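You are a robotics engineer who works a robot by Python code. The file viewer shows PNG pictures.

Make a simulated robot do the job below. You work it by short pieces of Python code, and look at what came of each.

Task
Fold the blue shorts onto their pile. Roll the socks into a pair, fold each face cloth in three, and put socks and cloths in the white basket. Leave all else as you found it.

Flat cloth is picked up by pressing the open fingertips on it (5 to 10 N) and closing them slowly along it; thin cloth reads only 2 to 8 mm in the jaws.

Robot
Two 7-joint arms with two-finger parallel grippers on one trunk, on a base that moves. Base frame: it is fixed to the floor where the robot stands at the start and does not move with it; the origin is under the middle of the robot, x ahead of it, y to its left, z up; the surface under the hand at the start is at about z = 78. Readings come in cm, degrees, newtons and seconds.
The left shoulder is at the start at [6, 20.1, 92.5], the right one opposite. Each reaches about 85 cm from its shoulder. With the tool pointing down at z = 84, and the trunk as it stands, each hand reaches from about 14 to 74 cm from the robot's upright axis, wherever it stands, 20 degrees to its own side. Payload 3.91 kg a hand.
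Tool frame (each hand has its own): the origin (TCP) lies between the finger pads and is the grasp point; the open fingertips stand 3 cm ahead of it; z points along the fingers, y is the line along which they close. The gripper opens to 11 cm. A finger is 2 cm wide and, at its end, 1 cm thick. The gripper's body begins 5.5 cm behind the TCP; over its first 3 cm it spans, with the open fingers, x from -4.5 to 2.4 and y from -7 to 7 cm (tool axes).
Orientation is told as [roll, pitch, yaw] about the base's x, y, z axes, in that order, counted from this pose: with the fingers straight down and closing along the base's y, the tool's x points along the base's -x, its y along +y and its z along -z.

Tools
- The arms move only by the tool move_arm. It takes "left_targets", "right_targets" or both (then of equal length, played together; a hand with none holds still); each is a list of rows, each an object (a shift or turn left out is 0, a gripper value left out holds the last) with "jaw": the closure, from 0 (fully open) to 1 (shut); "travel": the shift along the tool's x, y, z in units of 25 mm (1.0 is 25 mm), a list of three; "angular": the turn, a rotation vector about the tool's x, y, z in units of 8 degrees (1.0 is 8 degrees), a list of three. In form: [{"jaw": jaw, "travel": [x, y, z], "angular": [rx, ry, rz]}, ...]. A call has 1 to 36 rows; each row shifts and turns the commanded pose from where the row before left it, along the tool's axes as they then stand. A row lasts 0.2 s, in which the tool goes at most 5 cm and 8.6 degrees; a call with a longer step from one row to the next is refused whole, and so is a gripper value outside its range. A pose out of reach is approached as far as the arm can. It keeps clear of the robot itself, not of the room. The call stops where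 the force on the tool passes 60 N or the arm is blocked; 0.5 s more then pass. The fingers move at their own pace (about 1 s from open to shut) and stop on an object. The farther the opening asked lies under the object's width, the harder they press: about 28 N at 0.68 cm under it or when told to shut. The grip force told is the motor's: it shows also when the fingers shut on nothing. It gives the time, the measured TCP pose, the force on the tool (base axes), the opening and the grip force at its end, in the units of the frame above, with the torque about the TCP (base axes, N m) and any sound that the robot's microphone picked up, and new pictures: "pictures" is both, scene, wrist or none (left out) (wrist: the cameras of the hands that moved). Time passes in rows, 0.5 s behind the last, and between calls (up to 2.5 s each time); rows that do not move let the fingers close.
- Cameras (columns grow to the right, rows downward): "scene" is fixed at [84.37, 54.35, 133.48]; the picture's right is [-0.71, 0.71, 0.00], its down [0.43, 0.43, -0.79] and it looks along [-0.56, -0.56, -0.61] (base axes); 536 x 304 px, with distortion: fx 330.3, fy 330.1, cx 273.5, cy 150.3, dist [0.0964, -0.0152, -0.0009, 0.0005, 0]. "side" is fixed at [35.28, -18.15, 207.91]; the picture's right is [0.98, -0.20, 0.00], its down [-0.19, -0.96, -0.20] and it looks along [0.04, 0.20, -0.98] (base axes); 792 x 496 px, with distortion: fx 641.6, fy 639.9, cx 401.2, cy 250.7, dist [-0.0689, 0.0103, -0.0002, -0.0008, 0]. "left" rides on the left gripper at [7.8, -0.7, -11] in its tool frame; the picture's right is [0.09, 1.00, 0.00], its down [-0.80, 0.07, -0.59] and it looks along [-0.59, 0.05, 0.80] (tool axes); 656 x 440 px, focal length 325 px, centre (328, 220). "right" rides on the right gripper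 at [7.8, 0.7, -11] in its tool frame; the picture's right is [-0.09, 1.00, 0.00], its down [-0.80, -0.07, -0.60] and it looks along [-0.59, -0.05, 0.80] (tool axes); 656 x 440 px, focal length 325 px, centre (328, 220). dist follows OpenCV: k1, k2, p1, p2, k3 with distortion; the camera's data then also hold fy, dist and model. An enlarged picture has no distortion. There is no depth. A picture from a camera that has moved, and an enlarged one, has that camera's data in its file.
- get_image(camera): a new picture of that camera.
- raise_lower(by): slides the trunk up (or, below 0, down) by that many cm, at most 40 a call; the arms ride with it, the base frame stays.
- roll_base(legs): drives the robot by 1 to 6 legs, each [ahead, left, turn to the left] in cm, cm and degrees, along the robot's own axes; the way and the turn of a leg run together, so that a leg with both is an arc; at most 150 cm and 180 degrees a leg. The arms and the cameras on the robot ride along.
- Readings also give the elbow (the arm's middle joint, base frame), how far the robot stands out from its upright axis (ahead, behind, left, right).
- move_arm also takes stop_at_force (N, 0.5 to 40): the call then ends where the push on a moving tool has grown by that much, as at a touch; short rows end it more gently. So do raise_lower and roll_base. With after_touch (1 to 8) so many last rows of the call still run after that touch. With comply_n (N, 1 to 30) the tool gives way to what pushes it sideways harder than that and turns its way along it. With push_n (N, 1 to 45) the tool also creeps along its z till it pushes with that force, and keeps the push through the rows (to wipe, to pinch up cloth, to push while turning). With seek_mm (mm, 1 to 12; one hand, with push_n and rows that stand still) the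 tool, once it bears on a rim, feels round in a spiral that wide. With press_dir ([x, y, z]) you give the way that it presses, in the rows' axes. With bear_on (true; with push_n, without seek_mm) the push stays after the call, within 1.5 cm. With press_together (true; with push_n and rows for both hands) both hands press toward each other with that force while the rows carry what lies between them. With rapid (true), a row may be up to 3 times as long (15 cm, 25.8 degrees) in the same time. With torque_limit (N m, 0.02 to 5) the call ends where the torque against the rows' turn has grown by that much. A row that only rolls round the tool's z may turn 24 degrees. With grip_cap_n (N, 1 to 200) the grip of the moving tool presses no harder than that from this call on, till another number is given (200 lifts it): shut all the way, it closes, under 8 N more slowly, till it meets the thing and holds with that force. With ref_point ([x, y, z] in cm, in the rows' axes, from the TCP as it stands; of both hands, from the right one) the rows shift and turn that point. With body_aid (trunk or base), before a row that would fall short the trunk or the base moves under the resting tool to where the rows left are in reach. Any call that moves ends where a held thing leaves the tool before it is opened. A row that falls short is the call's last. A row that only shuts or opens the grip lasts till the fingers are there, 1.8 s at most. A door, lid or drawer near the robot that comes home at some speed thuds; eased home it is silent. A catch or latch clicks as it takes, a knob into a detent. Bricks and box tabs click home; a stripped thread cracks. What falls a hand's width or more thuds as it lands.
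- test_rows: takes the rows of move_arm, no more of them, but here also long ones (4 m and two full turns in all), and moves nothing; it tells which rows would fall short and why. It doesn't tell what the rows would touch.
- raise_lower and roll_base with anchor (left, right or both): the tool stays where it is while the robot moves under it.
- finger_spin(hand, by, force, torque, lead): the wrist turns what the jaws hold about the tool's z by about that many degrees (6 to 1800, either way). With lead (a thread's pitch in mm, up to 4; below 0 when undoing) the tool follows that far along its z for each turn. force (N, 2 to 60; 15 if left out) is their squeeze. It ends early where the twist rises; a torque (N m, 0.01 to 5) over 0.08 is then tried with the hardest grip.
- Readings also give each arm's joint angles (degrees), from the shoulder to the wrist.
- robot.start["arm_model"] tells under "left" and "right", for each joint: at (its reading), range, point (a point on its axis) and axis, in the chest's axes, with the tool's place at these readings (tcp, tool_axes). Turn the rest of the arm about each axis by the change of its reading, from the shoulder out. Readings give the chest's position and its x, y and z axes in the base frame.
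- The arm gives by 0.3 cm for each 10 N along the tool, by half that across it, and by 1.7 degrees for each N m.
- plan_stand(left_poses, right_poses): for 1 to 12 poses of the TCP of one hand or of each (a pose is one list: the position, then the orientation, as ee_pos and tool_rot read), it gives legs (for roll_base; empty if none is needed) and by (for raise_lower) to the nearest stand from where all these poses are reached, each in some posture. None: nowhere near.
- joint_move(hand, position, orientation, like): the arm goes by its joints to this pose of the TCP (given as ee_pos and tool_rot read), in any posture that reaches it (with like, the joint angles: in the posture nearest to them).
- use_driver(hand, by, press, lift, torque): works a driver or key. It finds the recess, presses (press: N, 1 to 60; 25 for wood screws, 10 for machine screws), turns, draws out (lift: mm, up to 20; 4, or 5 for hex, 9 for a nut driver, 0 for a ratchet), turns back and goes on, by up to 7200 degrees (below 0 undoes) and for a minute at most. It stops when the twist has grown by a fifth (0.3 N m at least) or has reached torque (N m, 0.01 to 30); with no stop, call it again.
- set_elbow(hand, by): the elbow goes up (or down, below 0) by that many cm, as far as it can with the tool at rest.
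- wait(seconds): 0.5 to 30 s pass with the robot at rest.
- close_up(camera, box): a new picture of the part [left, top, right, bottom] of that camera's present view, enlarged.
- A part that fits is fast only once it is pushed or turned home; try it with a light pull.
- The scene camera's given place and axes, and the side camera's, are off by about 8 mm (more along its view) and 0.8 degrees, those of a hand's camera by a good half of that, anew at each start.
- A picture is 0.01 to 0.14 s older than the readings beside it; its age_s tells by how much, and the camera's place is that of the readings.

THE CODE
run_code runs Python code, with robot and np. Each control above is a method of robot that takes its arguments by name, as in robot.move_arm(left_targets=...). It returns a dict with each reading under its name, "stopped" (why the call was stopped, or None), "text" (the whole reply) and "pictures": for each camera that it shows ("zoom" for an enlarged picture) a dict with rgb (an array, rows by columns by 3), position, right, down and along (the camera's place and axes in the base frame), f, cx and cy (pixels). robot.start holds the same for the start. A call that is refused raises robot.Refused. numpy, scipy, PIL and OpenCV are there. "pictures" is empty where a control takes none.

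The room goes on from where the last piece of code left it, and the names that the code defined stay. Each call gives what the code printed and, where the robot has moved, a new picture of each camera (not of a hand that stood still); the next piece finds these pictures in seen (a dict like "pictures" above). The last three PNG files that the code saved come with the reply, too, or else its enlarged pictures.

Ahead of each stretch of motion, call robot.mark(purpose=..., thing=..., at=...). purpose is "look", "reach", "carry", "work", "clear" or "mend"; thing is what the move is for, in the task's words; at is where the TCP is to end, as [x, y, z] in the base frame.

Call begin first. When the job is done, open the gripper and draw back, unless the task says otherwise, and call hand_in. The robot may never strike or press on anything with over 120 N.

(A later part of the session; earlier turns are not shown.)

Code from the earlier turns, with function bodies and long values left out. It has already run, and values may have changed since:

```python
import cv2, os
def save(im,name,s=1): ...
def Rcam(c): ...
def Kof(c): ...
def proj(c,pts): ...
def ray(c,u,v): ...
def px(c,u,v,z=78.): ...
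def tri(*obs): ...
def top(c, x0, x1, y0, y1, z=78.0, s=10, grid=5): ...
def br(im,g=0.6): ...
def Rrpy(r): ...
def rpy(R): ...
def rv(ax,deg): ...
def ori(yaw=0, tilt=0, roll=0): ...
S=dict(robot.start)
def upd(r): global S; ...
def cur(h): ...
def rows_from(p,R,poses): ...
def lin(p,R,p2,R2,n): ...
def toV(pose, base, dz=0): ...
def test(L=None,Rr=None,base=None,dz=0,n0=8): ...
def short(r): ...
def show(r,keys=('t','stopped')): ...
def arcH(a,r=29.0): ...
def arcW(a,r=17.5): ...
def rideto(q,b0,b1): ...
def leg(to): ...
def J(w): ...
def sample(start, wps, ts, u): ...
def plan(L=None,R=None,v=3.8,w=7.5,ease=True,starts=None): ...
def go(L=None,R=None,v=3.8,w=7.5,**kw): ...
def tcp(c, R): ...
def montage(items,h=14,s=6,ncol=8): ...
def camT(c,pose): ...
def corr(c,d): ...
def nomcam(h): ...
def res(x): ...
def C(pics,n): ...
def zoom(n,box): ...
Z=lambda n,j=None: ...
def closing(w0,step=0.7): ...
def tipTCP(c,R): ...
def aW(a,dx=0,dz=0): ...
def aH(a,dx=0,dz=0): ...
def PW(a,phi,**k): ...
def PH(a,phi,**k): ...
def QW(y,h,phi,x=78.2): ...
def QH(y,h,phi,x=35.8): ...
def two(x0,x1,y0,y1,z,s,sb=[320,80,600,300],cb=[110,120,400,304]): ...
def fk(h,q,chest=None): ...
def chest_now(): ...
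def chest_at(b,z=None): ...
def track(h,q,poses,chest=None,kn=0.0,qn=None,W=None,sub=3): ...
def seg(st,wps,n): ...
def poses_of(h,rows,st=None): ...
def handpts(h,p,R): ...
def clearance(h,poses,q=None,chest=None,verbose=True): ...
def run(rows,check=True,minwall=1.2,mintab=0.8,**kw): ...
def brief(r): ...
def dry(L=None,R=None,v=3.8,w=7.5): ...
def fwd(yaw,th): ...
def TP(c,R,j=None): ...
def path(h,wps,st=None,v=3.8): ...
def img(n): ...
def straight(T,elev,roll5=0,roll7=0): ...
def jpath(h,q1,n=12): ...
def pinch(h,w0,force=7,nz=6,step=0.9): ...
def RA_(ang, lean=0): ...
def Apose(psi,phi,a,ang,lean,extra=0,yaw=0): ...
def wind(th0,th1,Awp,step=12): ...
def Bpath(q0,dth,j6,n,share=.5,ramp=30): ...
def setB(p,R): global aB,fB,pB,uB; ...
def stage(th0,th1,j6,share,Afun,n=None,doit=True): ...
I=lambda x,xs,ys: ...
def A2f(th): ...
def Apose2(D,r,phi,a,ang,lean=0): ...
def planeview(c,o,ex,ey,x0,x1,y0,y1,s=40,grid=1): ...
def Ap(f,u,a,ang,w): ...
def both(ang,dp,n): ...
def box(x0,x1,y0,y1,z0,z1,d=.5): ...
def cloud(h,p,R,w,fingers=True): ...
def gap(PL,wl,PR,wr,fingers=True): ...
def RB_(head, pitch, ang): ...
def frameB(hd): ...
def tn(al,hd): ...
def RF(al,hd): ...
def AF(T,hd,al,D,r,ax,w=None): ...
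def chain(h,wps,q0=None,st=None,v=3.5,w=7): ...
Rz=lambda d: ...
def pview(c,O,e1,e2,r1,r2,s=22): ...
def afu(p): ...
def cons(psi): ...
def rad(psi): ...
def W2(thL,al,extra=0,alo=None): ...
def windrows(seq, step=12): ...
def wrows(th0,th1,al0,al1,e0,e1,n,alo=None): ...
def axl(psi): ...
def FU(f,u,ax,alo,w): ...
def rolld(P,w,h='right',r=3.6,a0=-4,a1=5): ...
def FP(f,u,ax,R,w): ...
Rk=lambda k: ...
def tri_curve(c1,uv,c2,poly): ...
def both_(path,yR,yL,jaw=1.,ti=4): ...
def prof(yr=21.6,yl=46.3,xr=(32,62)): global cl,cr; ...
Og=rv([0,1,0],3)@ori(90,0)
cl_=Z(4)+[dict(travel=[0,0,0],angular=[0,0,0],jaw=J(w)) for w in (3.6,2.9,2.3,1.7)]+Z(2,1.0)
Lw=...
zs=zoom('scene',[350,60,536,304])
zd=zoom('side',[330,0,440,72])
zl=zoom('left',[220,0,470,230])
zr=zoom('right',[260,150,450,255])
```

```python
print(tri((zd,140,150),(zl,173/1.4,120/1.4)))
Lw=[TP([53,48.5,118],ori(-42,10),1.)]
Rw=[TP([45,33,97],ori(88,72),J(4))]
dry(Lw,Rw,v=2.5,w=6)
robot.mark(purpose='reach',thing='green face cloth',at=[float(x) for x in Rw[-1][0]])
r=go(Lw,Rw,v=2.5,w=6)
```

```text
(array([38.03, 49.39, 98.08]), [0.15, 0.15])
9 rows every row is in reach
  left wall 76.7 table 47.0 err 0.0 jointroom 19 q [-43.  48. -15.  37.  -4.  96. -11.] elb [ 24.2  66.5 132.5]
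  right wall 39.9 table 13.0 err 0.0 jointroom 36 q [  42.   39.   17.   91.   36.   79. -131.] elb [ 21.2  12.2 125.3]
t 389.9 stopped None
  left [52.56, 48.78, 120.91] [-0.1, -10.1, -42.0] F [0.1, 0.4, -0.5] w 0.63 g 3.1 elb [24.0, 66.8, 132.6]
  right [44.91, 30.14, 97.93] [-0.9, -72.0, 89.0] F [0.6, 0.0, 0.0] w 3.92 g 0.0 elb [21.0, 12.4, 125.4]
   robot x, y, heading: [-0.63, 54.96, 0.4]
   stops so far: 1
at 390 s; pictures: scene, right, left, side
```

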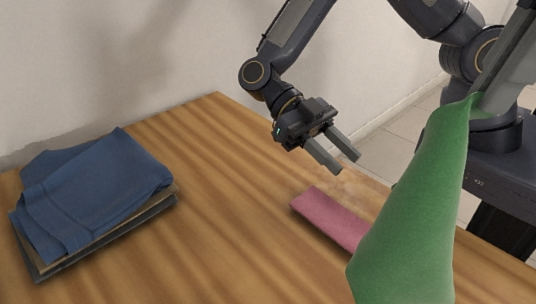

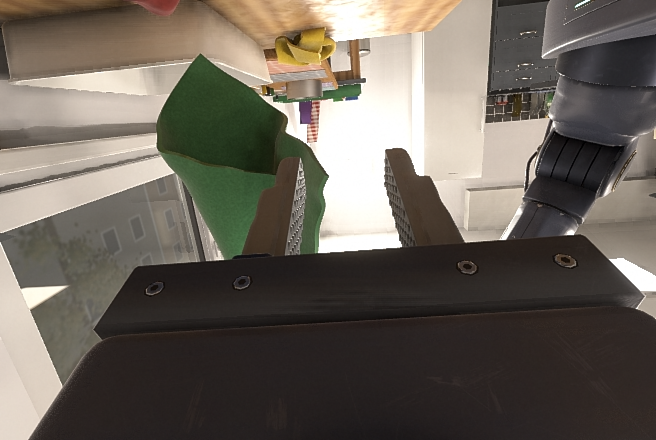

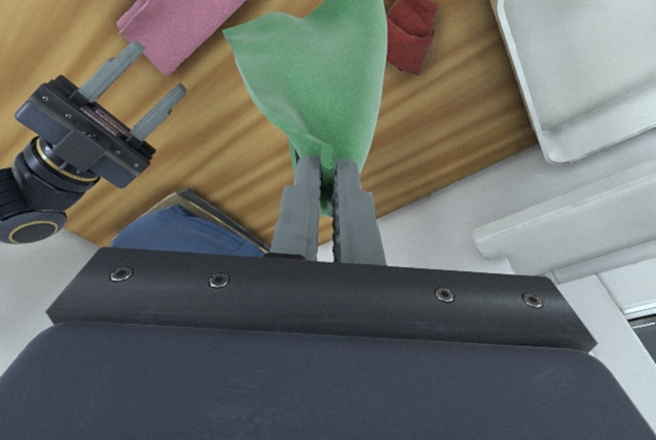

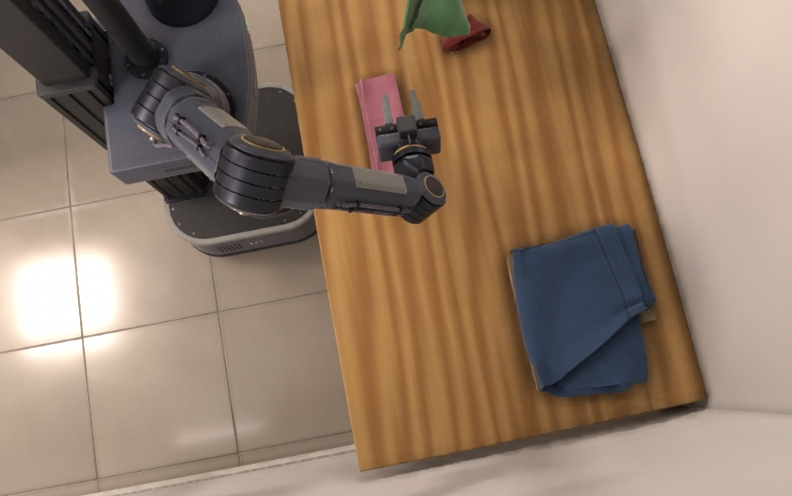

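```python
zs=zoom('scene',[350,80,536,304]); zd=zoom('side',[350,0,470,76]); zl=zoom('left',[160,0,470,230]); zr=zoom('right',[220,70,480,255])
save(br(zs,.8),'a.png',2.0)
save(np.vstack([cv2.resize(br(zd,.7),(792,498)),cv2.resize(br(zr,.7),(792,531))]),'b.png')
save(br(zl,.9),'c.png',1.4)
```

```text
at 393 s; pictures: a.png, b.png, c.png
```

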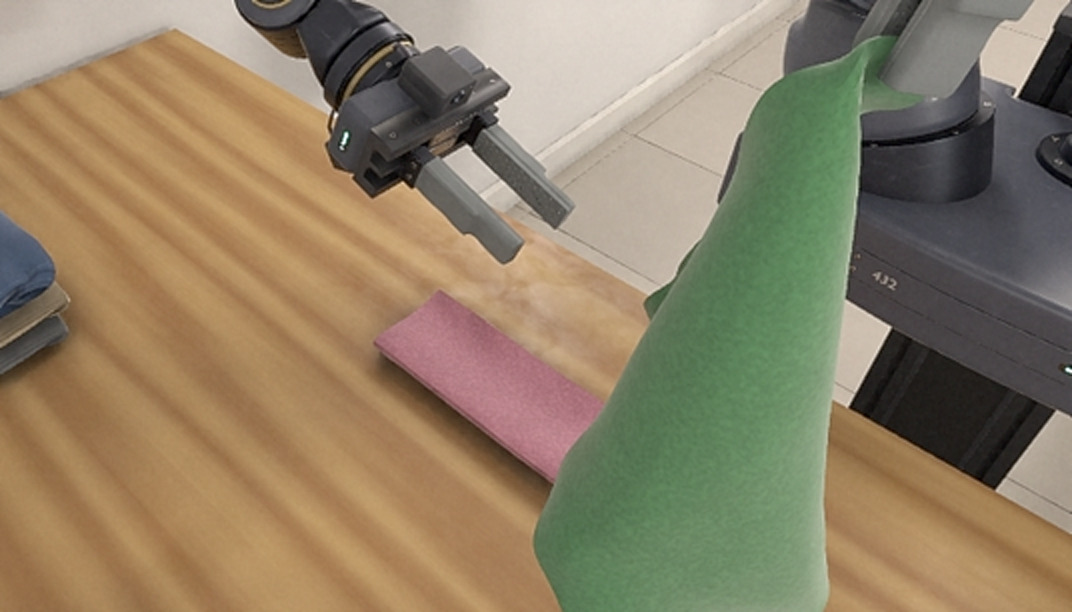

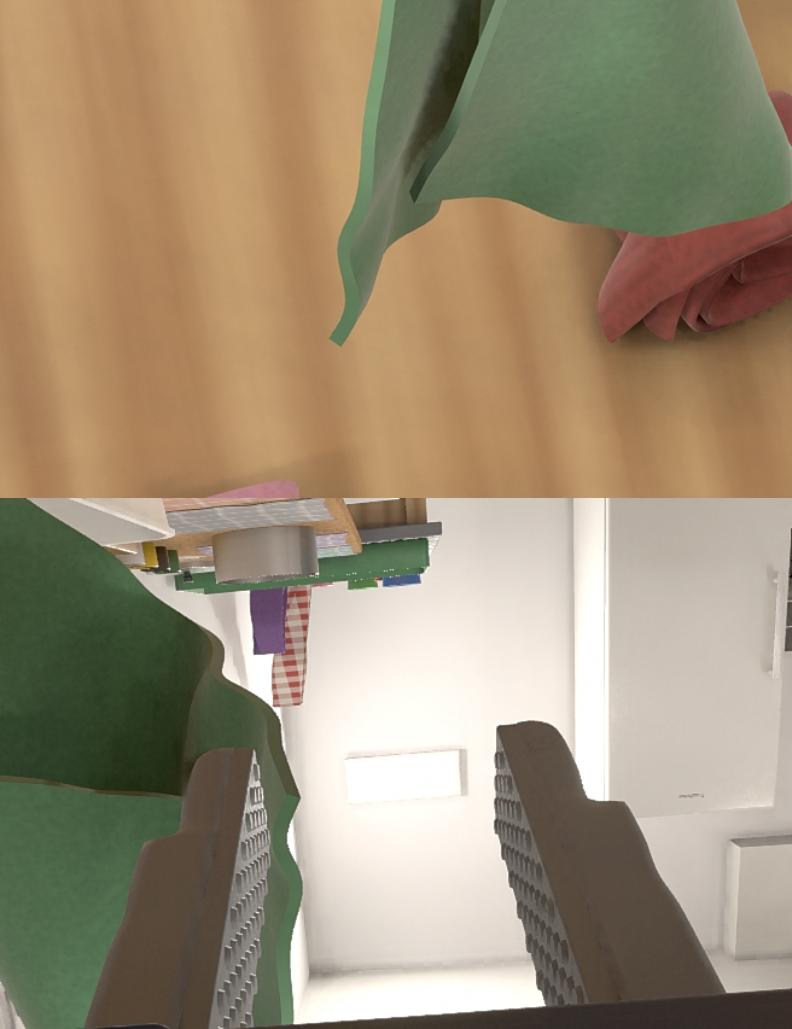

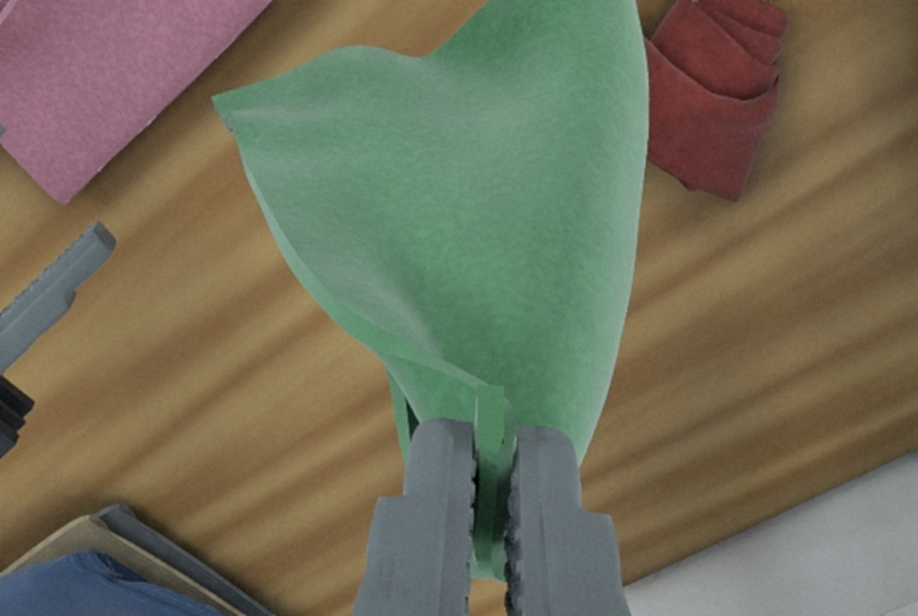

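```python
sr=lambda u,v:(u*656/792,(v-498)*440/531)
CA,e=tri((zd,336,343),(zl,214/1.4,98/1.4),(zr,*sr(292,797))); print(CA,e)
eA=np.array([(214,98),(235,135),(258,195),(295,270),(350,330),(420,360)])/1.4
for uv in [(352,290),(347,240),(367,180),(378,80)]: print('edge A',tri_curve(zd,uv,zl,eA))
eB=np.array([(214,98),(290,72),(350,46),(420,57),(490,0)])/1.4
for uv in [(280,715),(245,690),(215,660)]: print('bottom',tri_curve(zr,sr(*uv),zl,eB))
print('B',tri((zd,415,198),(zs,0,0))[0]*0)
```

```text
[47.1  40.92 98.36] [0.21, 0.19, 0.41]
edge A (array([ 47.47,  41.53, 100.18]), 0.01)
edge A (array([ 47.42,  42.2 , 101.76]), 0.01)
edge A (array([ 48.08,  42.76, 103.76]), 0.02)
edge A (array([ 48.55,  43.77, 106.94]), 0.02)
bottom (array([47.75, 42.07, 96.39]), 0.0)
bottom (array([49.13, 45.34, 95.87]), 0.01)
bottom (array([49.97, 45.8 , 94.96]), 0.02)
B [0. 0. 0.]
at 393 s; pictures: none, as the robot has not moved
```

```python
Og=ori(69,71); zg=Og[:,2]; tg=CA+1.6*(-Og[:,0])+2.3*zg; print(tg)
Rw=[TP(tg-5.5*zg,Og,J(3.6)),TP(tg,Og,J(3.2))]
dry(R=Rw,v=2.6)
robot.mark(purpose='reach',thing='green face cloth',at=[float(x) for x in Rw[-1][0]])
r=go(R=Rw,v=2.6)
zr=zoom('right',[220,70,480,255]); save(br(zr,.7),'a.png',1.3)
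save(br(zoom('side',[350,0,470,76]),.7),'b.png')
```

```text
[48.06601728 43.43656105 99.12402297]
6 rows every row is in reach
  right wall 41.2 table 14.2 err 0.0 jointroom 37 q [  37.   32.   24.  112.   59.   47. -135.] elb [ 19.7  14.9 129. ]
t 396.8 stopped None
  left [52.58, 48.81, 120.91] [0.0, -10.1, -42.1] F [0.1, 0.4, -0.4] w 0.63 g 3.5 elb [24.0, 66.8, 132.5]
  right [47.04, 40.8, 100.14] [0.7, -71.1, 68.7] F [0.4, -0.4, 0.2] w 3.25 g 0.0 elb [19.5, 15.1, 129.1]
   robot x, y, heading: [-0.63, 54.96, 0.4]
   stops so far: 1
at 397 s; pictures: scene, right, side, a.png, b.png
```

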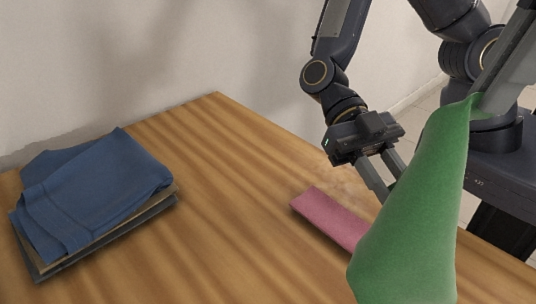

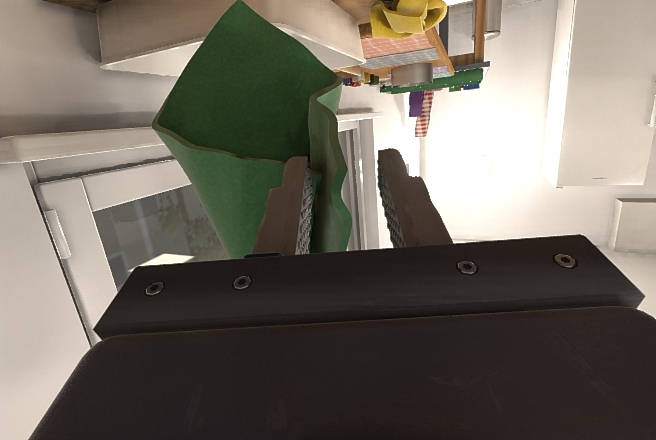

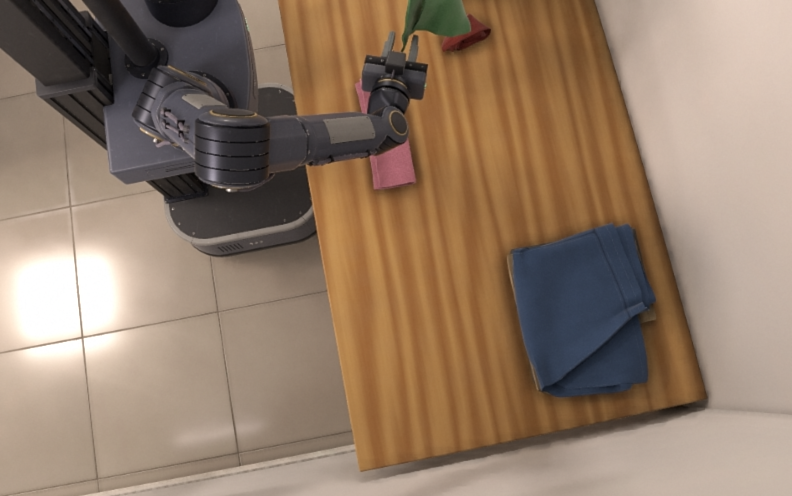

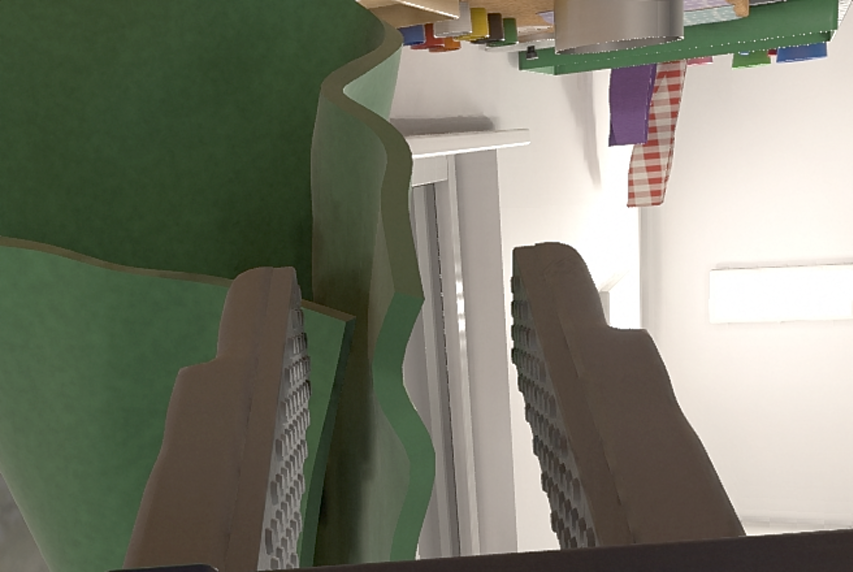

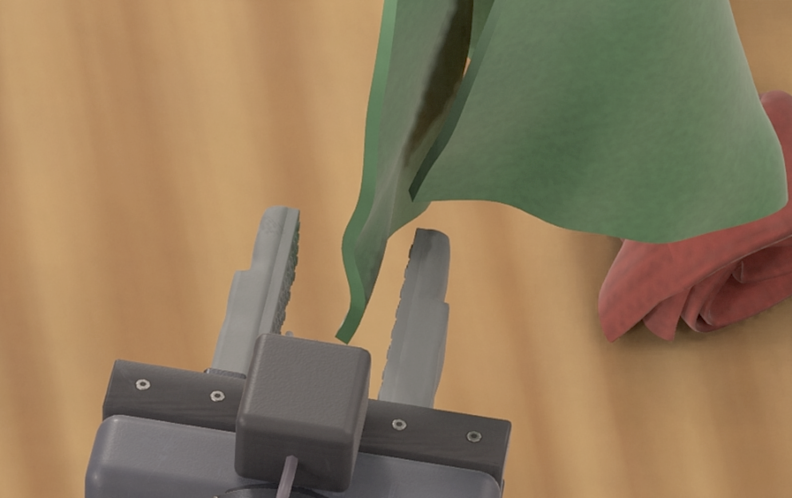

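```python
r=run({'right':Z(1,1.0)})
Rw=[TP([47,39,103],ori(76,52),1.),TP([46.5,39,109],ori(83,30),1.),TP([46,40,116],ori(90,10),1.)]
Lw=[TP([52,52,115],ori(-56,15),1.),TP([50,56,110],ori(-72,28),1.),TP([48,54,103],ori(-88,48),1.)]
dry(Lw,Rw,v=3.3)
rows=plan(Lw,Rw,3.3); print(min([round(gap(a,1,b,1),1) for a,b in zip(poses_of('left',rows['left']),poses_of('right',rows['right']))]))
assert S['right_width']>0.15
robot.mark(purpose='work',thing='green face cloth',at=[float(x) for x in Rw[-1][0]])
r=run(rows)
zs=zoom('scene',[330,40,536,304]); save(br(zs,.8),'a.png',2.0)
```

```text
t 398.2 stopped None
  left [52.6, 48.81, 120.9] [0.0, -10.1, -42.1] F [0.1, 0.4, -0.4] w 0.63 g 3.5 elb [24.0, 66.8, 132.5]
  right [47.03, 40.78, 100.1] [0.9, -71.1, 68.0] F [0.0, -0.1, 0.2] w 0.28 g 28.9 elb [19.4, 15.1, 129.2]
   robot x, y, heading: [-0.62, 54.96, 0.4]
   stops so far: 1
11 rows every row is in reach
  left wall 77.5 table 25.6 err 0.0 jointroom 22 q [ -4.  30.   9.  95.  29.  51. -95.] elb [ 22.7  83.8 133.3]
  right wall 44.7 table 16.8 err 0.0 jointroom 22 q [ -6.  20.  16.  72. -15.  93. -69.] elb [ 17.   25.  135.8]
14.8
t 401.5 stopped None
  left [47.81, 56.18, 105.12] [-0.1, -48.8, -87.9] F [-1.8, -2.3, 3.4] w 0.42 g 27.8 elb [22.4, 83.9, 133.4]
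  right [45.95, 39.76, 118.88] [0.0, -9.4, 89.9] F [0.5, 2.3, -4.3] w 0.28 g 28.1 elb [16.8, 25.1, 135.9]
   robot x, y, heading: [-0.63, 54.96, 0.4]
   stops so far: 1
at 402 s; pictures: scene, right, left, side, a.png
```

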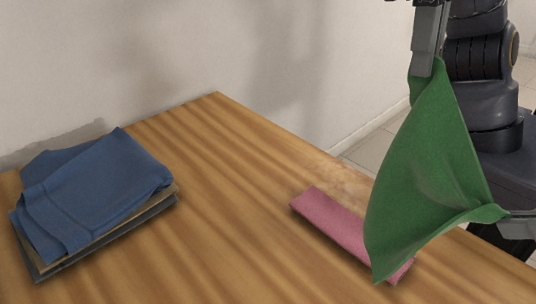

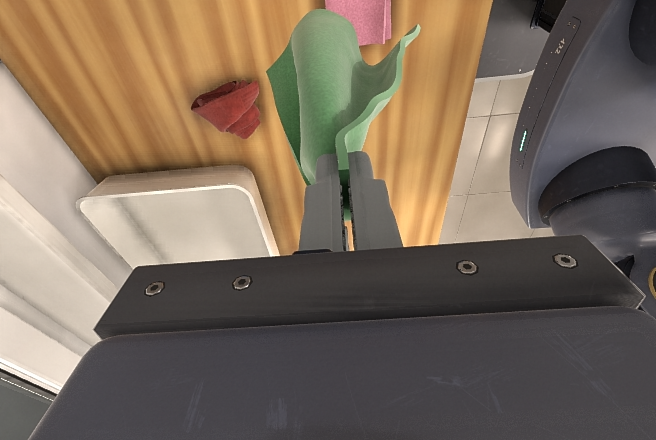

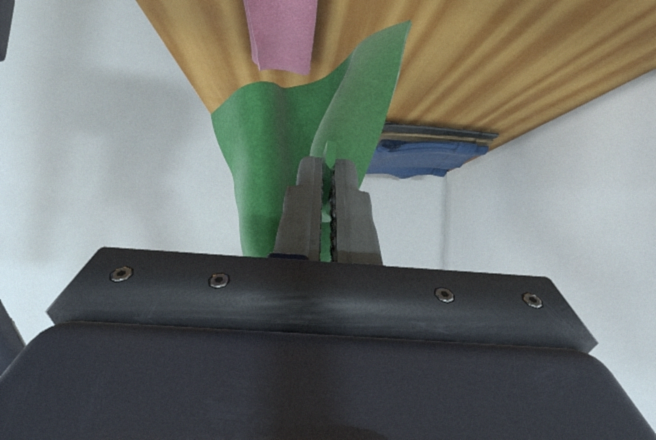

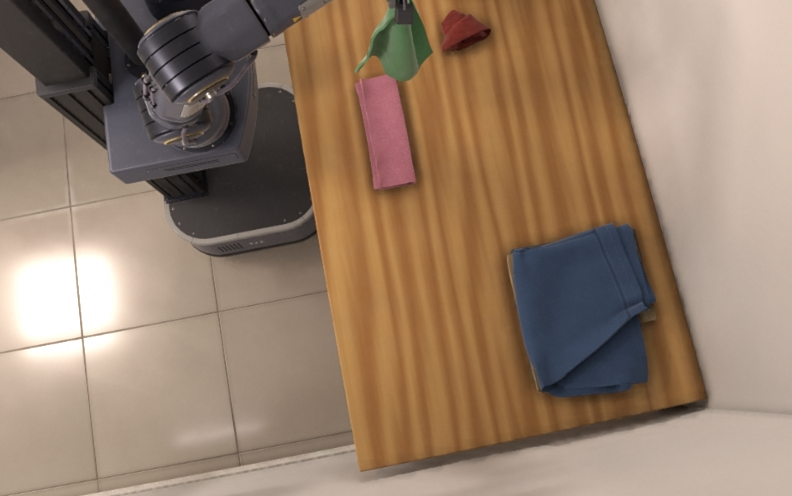

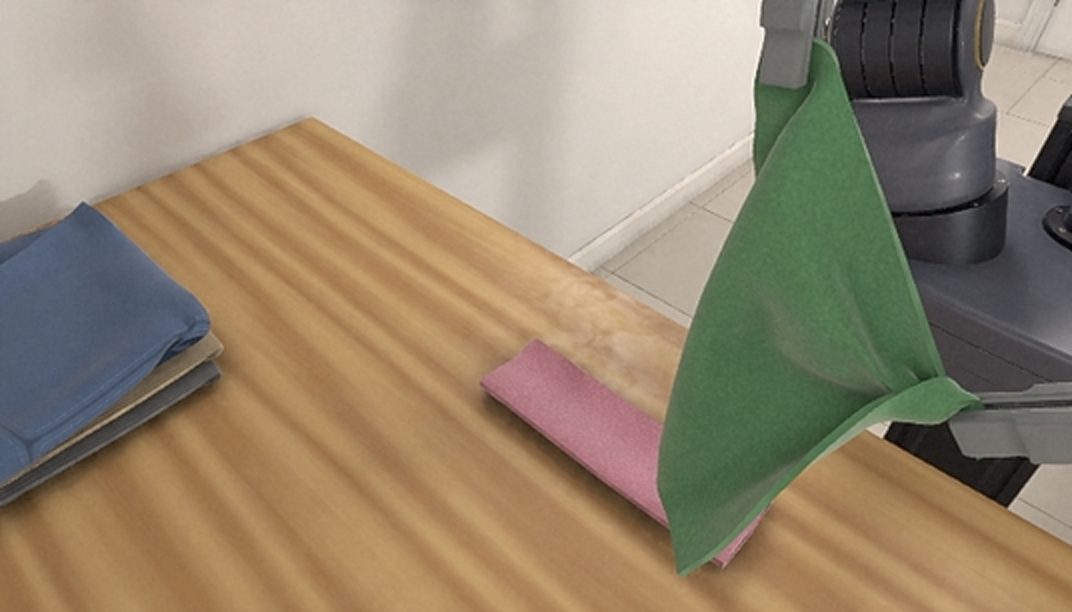

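```python
r=run({'left':Z(1,J(3.6))})
Lw=[TP([47.5,57,99],ori(-90,68),J(3.6))]
robot.mark(purpose='clear',thing='green face cloth',at=[float(x) for x in Lw[-1][0]])
r=go(L=Lw,v=2.5)
```

```text
t 407.1 stopped None
  left [47.83, 56.03, 105.07] [-0.4, -47.8, -87.9] F [-1.3, 0.5, -0.5] w 3.64 g 0.0 elb [22.5, 83.6, 133.5]
  right [45.98, 39.64, 118.96] [-0.1, -9.6, 89.9] F [-0.1, -0.4, -0.4] w 0.28 g 27.7 elb [16.71, 25.1, 135.9]
   robot x, y, heading: [-0.62, 54.96, 0.4]
   stops so far: 1
t 408.8 stopped None
  left [47.53, 59.91, 100.08] [0.5, -68.2, -90.3] F [-2.0, 0.2, -0.1] w 3.64 g 0.0 elb [26.1, 89.9, 127.9]
  right [45.96, 39.68, 118.98] [-0.1, -9.6, 89.9] F [-0.4, -0.7, -0.5] w 0.28 g 27.7 elb [16.71, 25.1, 135.9]
   robot x, y, heading: [-0.62, 54.96, 0.4]
   stops so far: 1
at 409 s; pictures: scene, left, side
```

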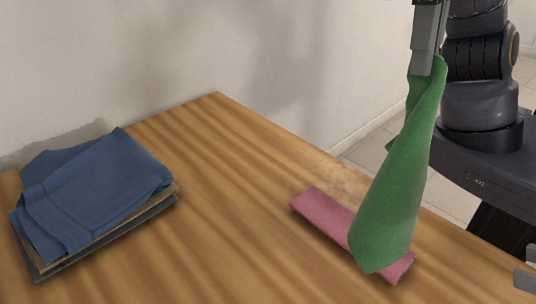

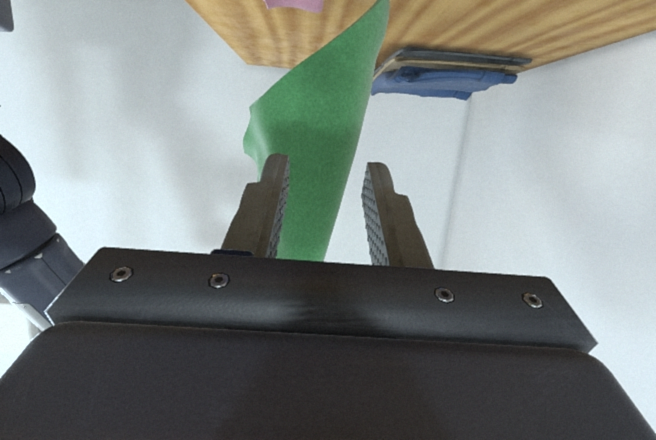

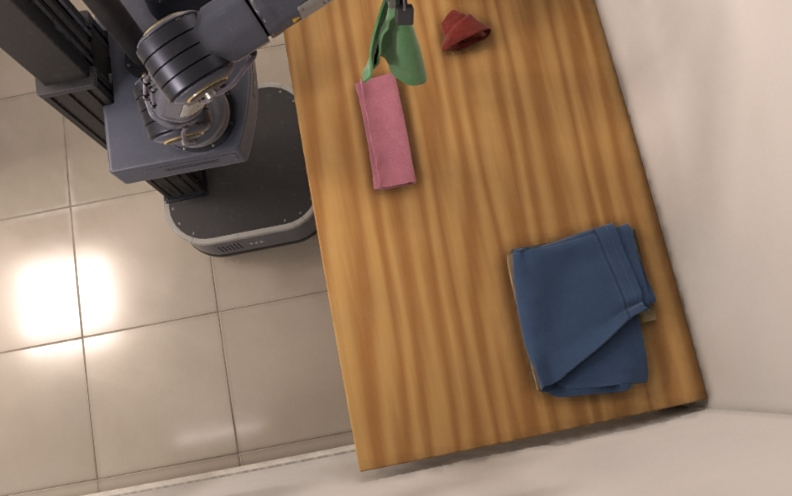

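```python
zs=zoom('scene',[340,60,536,304]); zd=zoom('side',[340,0,470,90]); zl=zoom('left',[200,20,470,255]); zr=zoom('right',[220,0,480,200])
save(br(zs,.8),'a.png',2.0)
save(np.vstack([cv2.resize(br(zd,.7),(792,498)),cv2.resize(br(zr,.8),(792,531))]),'b.png')
save(br(zl,.8),'c.png',1.4)
```

```text
at 412 s; pictures: a.png, b.png, c.png
```

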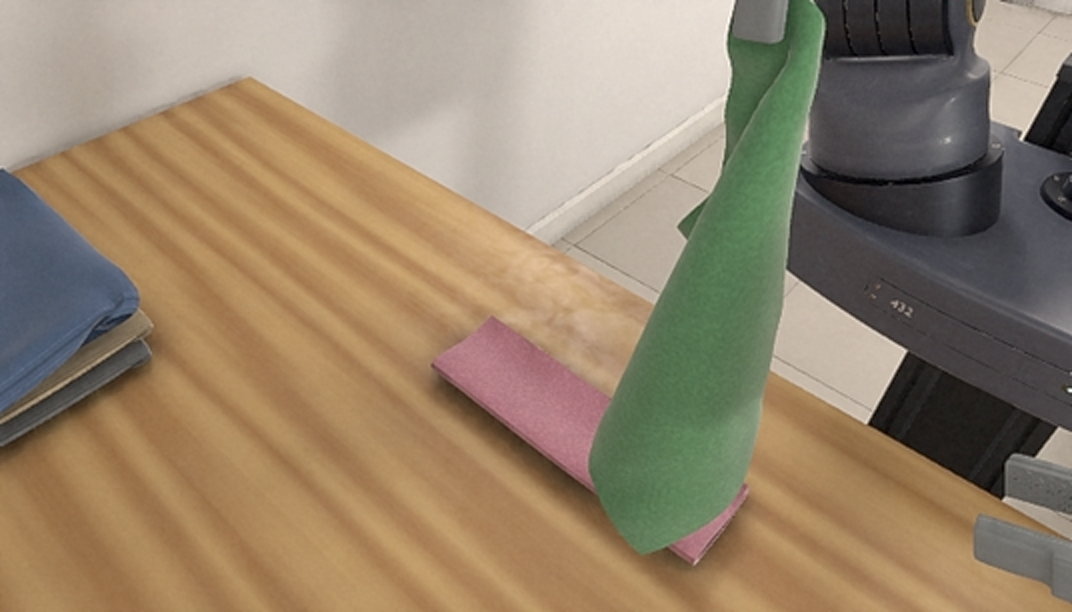

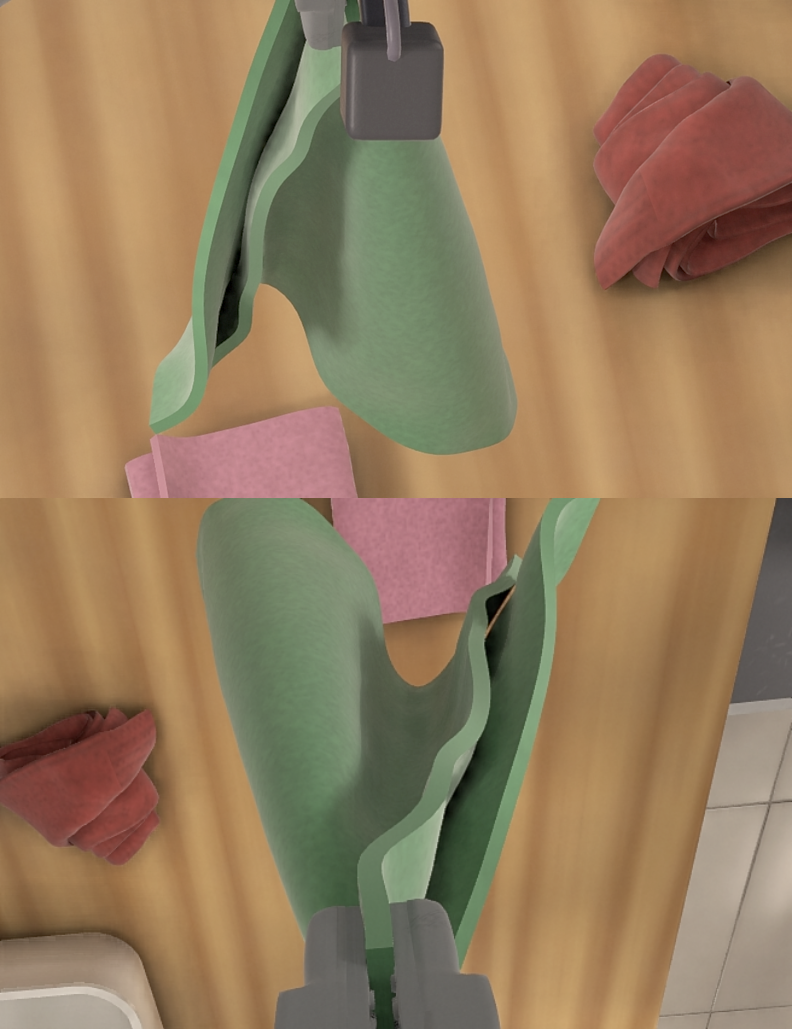

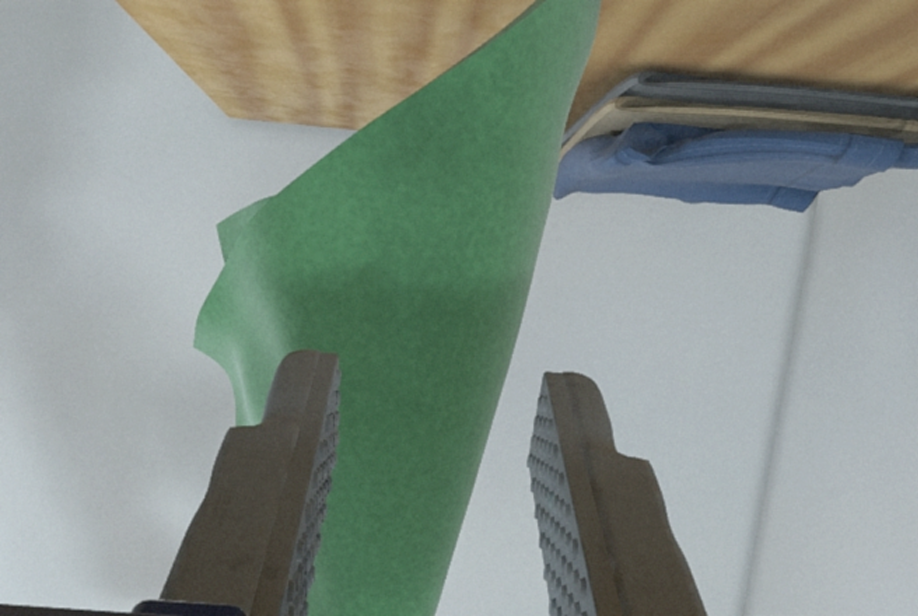

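```python
Rw=[TP([48,38,114],ori(118,-48),1.)]
dry(R=Rw,v=2.5,w=7.5)
print(gap(cur('left'),3.6,Rw[-1],1))
```

```text
10 rows every row is in reach
  right wall 54.5 table 38.3 err 0.0 jointroom 19 q [-27.  27.  13.  90. -67.  96. -68.] elb [ 19.1  31.  136.3]
17.597773696365593
at 415 s; pictures: scene, side
```

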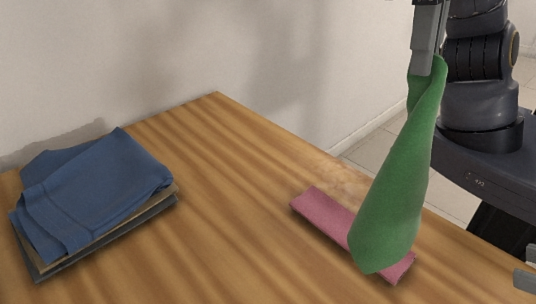

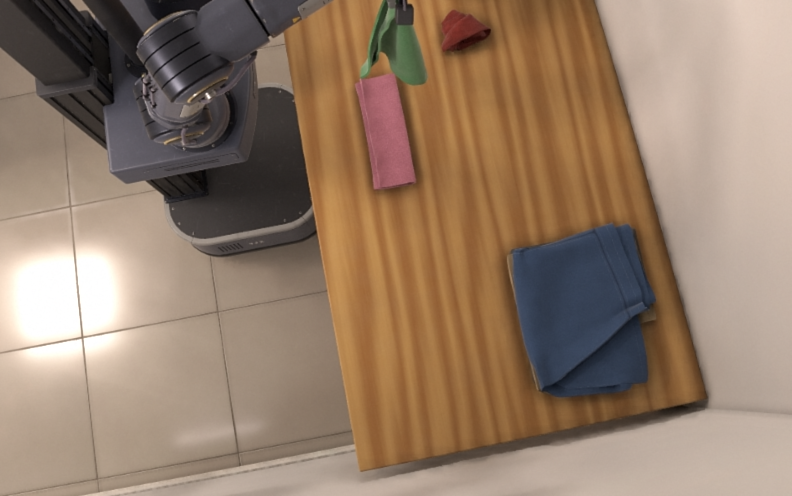

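```python
Rw=[TP([48,38,115],ori(106,-48),1.)]
dry(R=Rw,v=2.5,w=7.5)
robot.mark(purpose='work',thing='green face cloth',at=[float(x) for x in Rw[-1][0]])
r=go(R=Rw,v=2.5,w=7.5)
```

```text
9 rows every row is in reach
  right wall 54.6 table 39.3 err 0.0 jointroom 11 q [-29.  32.  11.  81. -64. 104. -64.] elb [ 21.2  33.2 135.4]
t 417.7 stopped None
  left [47.52, 59.95, 100.04] [0.3, -68.1, -90.1] F [-2.1, 0.2, -0.6] w 3.64 g 0.1 elb [26.1, 89.9, 128.0]
  right [47.4, 39.94, 116.92] [0.0, 47.9, 106.3] F [-0.8, -1.0, -0.5] w 0.28 g 28.3 elb [20.9, 32.9, 135.6]
   robot x, y, heading: [-0.63, 54.96, 0.4]
   stops so far: 1
at 418 s; pictures: scene, right, side
```

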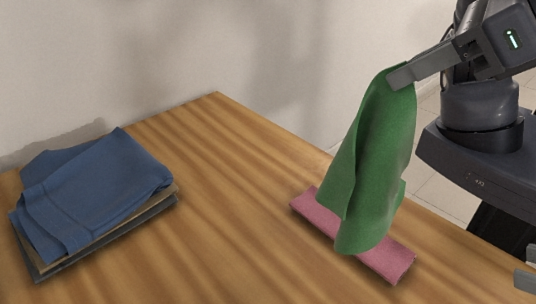

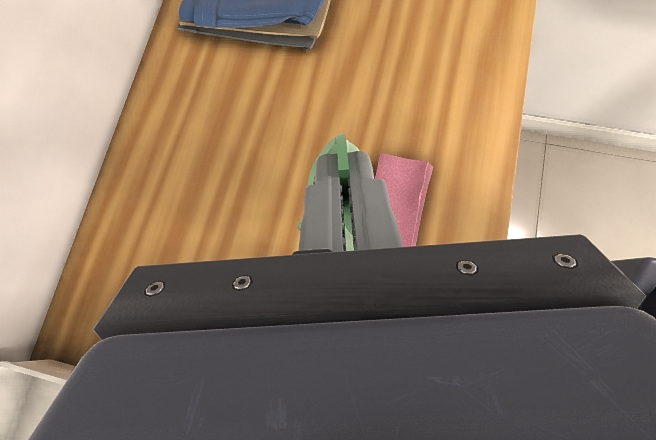

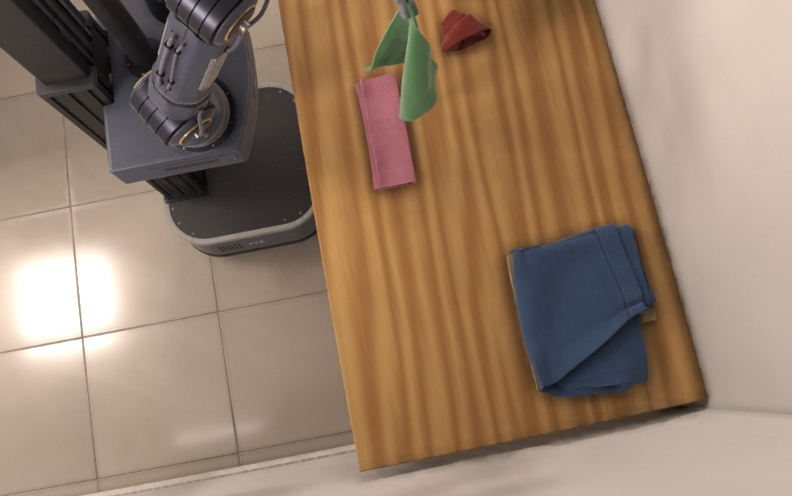

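```python
zs=zoom('scene',[330,50,536,304]); zd=zoom('side',[350,0,490,120]); zl=zoom('left',[200,20,470,255]); zr=img('right')
save(br(zs,.8),'a.png',2.0)
save(br(zd,.7),'b.png',1.2)
save(br(zl,.8),'c.png',1.4)
```

```text
at 421 s; pictures: a.png, b.png, c.png
```

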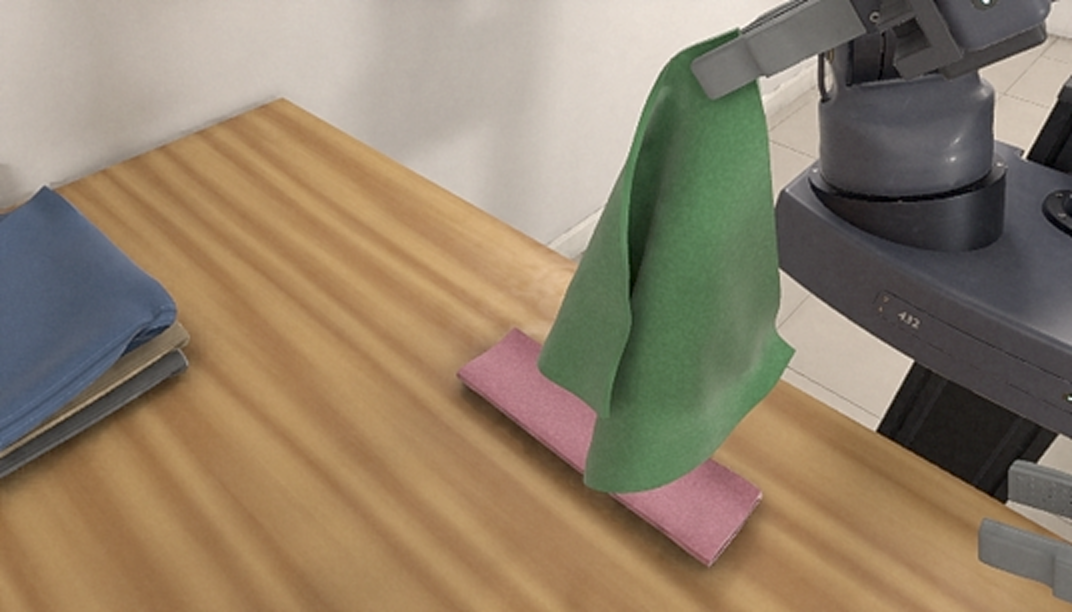

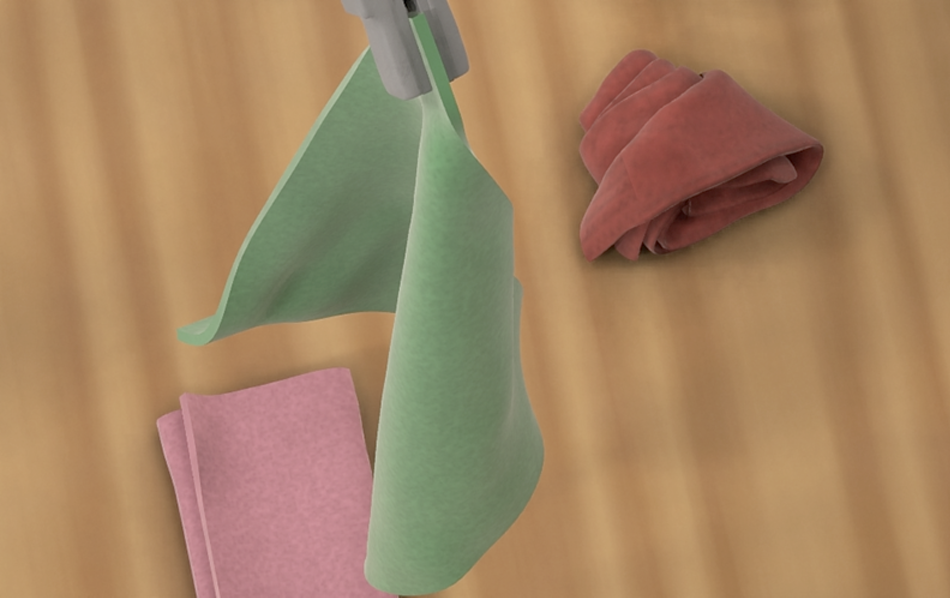

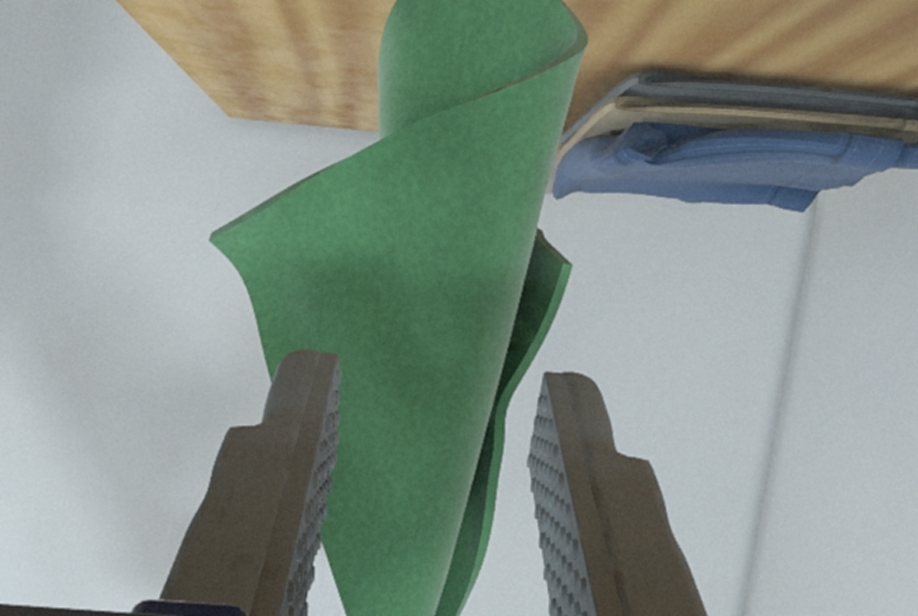

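```python
C0,e=tri((zd,178/1.2,333/1.2),(zl,211/1.4,238/1.4),(zs,795/2,350/2)); print(C0,e)
eA=np.array([(211,238),(240,280),(258,330),(272,380),(322,540),(345,615)])/1.4
for uv in [(215,325),(236,265),(290,170)]: print('edge A',tri_curve(zd,np.array(uv)/1.2,zl,eA))
eB=np.array([(211,238),(300,182),(385,135),(480,100),(570,58)])/1.4
for uv in [(250,326),(330,316),(390,312)]: print('bottom',tri_curve(zd,np.array(uv)/1.2,zl,eB))
for pos,yaw,tl in [([55,38,114],86,-46),([55,36,113],76,-44),([54,32,113],70,-44)]:
    print(pos,yaw); dry(R=[TP(pos,ori(yaw,tl),1.)],v=2.5)
```

```text
[39.5  43.22 94.49] [1.56, 1.14, 1.51]
edge A (array([40.34, 40.86, 95.97]), 0.01)
edge A (array([41.51, 42.27, 97.66]), 0.0)
edge A (array([ 43.75,  41.97, 104.29]), 0.02)
bottom (array([41.76, 41.6 , 94.  ]), 0.03)
bottom (array([45.11, 42.48, 91.99]), 0.03)
bottom (array([47.71, 42.84, 90.76]), 0.03)
[55, 38, 114] 86
5 rows every row is in reach
  right wall 62.8 table 38.7 err 0.2 jointroom 0 q [-27.  52.   4.  46. -61. 115. -66.] elb [ 29.3  39.1 129.2]
[55, 36, 113] 76
6 rows every row is in reach
  right wall 62.6 table 38.0 err 0.9 jointroom 0 q [-26.  55.  -5.  40. -53. 115. -64.] elb [ 30.3  39.6 128. ]
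[54, 32, 113] 70
6 rows every row is in reach
  right wall 62.5 table 38.0 err 0.9 jointroom 0 q [-23.  52.  -7.  43. -51. 115. -62.] elb [ 30.   37.4 128.7]
at 424 s; pictures: scene, side
```

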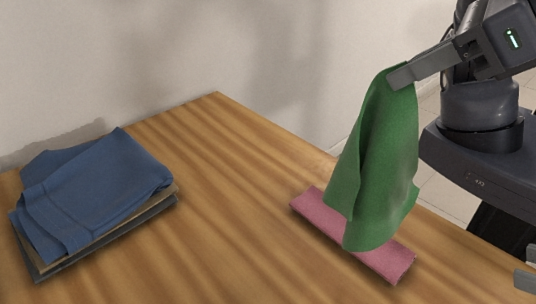

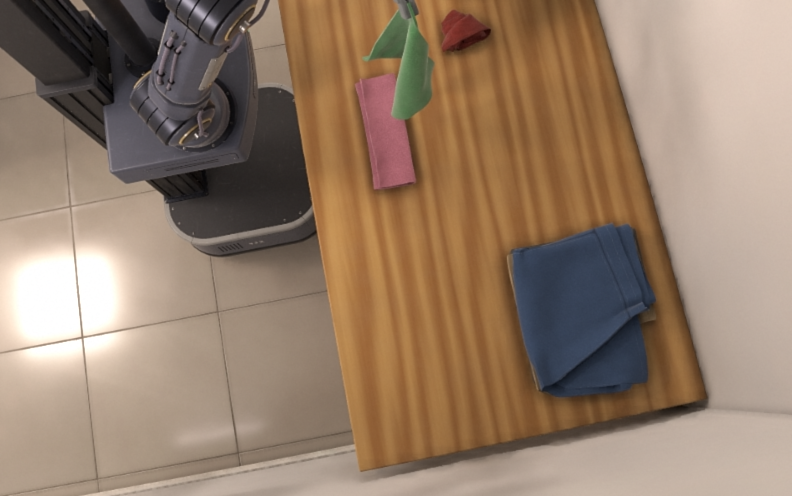

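```python
for pos,yaw,tl in [([50,38,112.5],72,-38),([48,36,112.5],66,-38),([50,40,112.5],76,-40)]:
    d=rv([0,0,1],yaw-106)@np.array([-8.3,4,-20.5]); c=np.array(pos)+d; hdg=10+yaw-106-12
    Og=ori(hdg,68); print(pos,yaw,np.round(c,1),hdg)
    Lw=[TP(c-6*Og[:,2]+[0,0,1.5],Og,J(4.2))]; Rw=[TP(pos,ori(yaw,tl),1.)]
    dry(Lw,Rw,v=2.5,w=6); print(gap(Lw[0],4,Rw[0],1))
```

```text
[50, 38, 112.5] 72 [45.4 46.  92. ] -36
10 rows every row is in reach
  left wall 82.6 table 12.8 err 3.6 jointroom 0 q [ -69.   49.  -38.  142.  164.   59. -166.] elb [ 14.7  60.2 134.5]
  right wall 62.3 table 38.4 err 0.3 jointroom 0 q [-26.  46.   1.  55. -46. 115. -50.] elb [ 27.1  36.7 131.5]
17.845411125154158
[48, 36, 112.5] 66 [44.2 44.4 92. ] -42
9 rows every row is in reach
  left wall 82.5 table 12.8 err 1.3 jointroom 0 q [ -64.   47.  -35.  141.  164.   59. -169.] elb [ 16.5  62.3 134.9]
  right wall 62.3 table 38.4 err 0.4 jointroom 0 q [-25.  42.  -1.  59. -43. 115. -45.] elb [ 26.   35.3 132.4]
17.845411125154158
[50, 40, 112.5] 76 [44.8 47.6 92. ] -32
11 rows left hand would fall short: row 11 (row 11: the arm would meet the robot's body; short by 0.6 cm and 3.0 degrees; another posture of the arm reaches the last pose; with body_aid the robot looks for a place from which the rows are in reach)
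  left wall 83.3 table 12.8 err 5.3 jointroom 0 q [ -73.   50.  -40.  145.  164.   60. -164.] elb [ 13.   59.1 134.4]
  right wall 62.4 table 38.1 err 0.4 jointroom 0 q [-29.  47.   0.  55. -47. 115. -51.] elb [ 27.1  38.3 131.3]
17.61576784726576
at 425 s; pictures: scene, side
```

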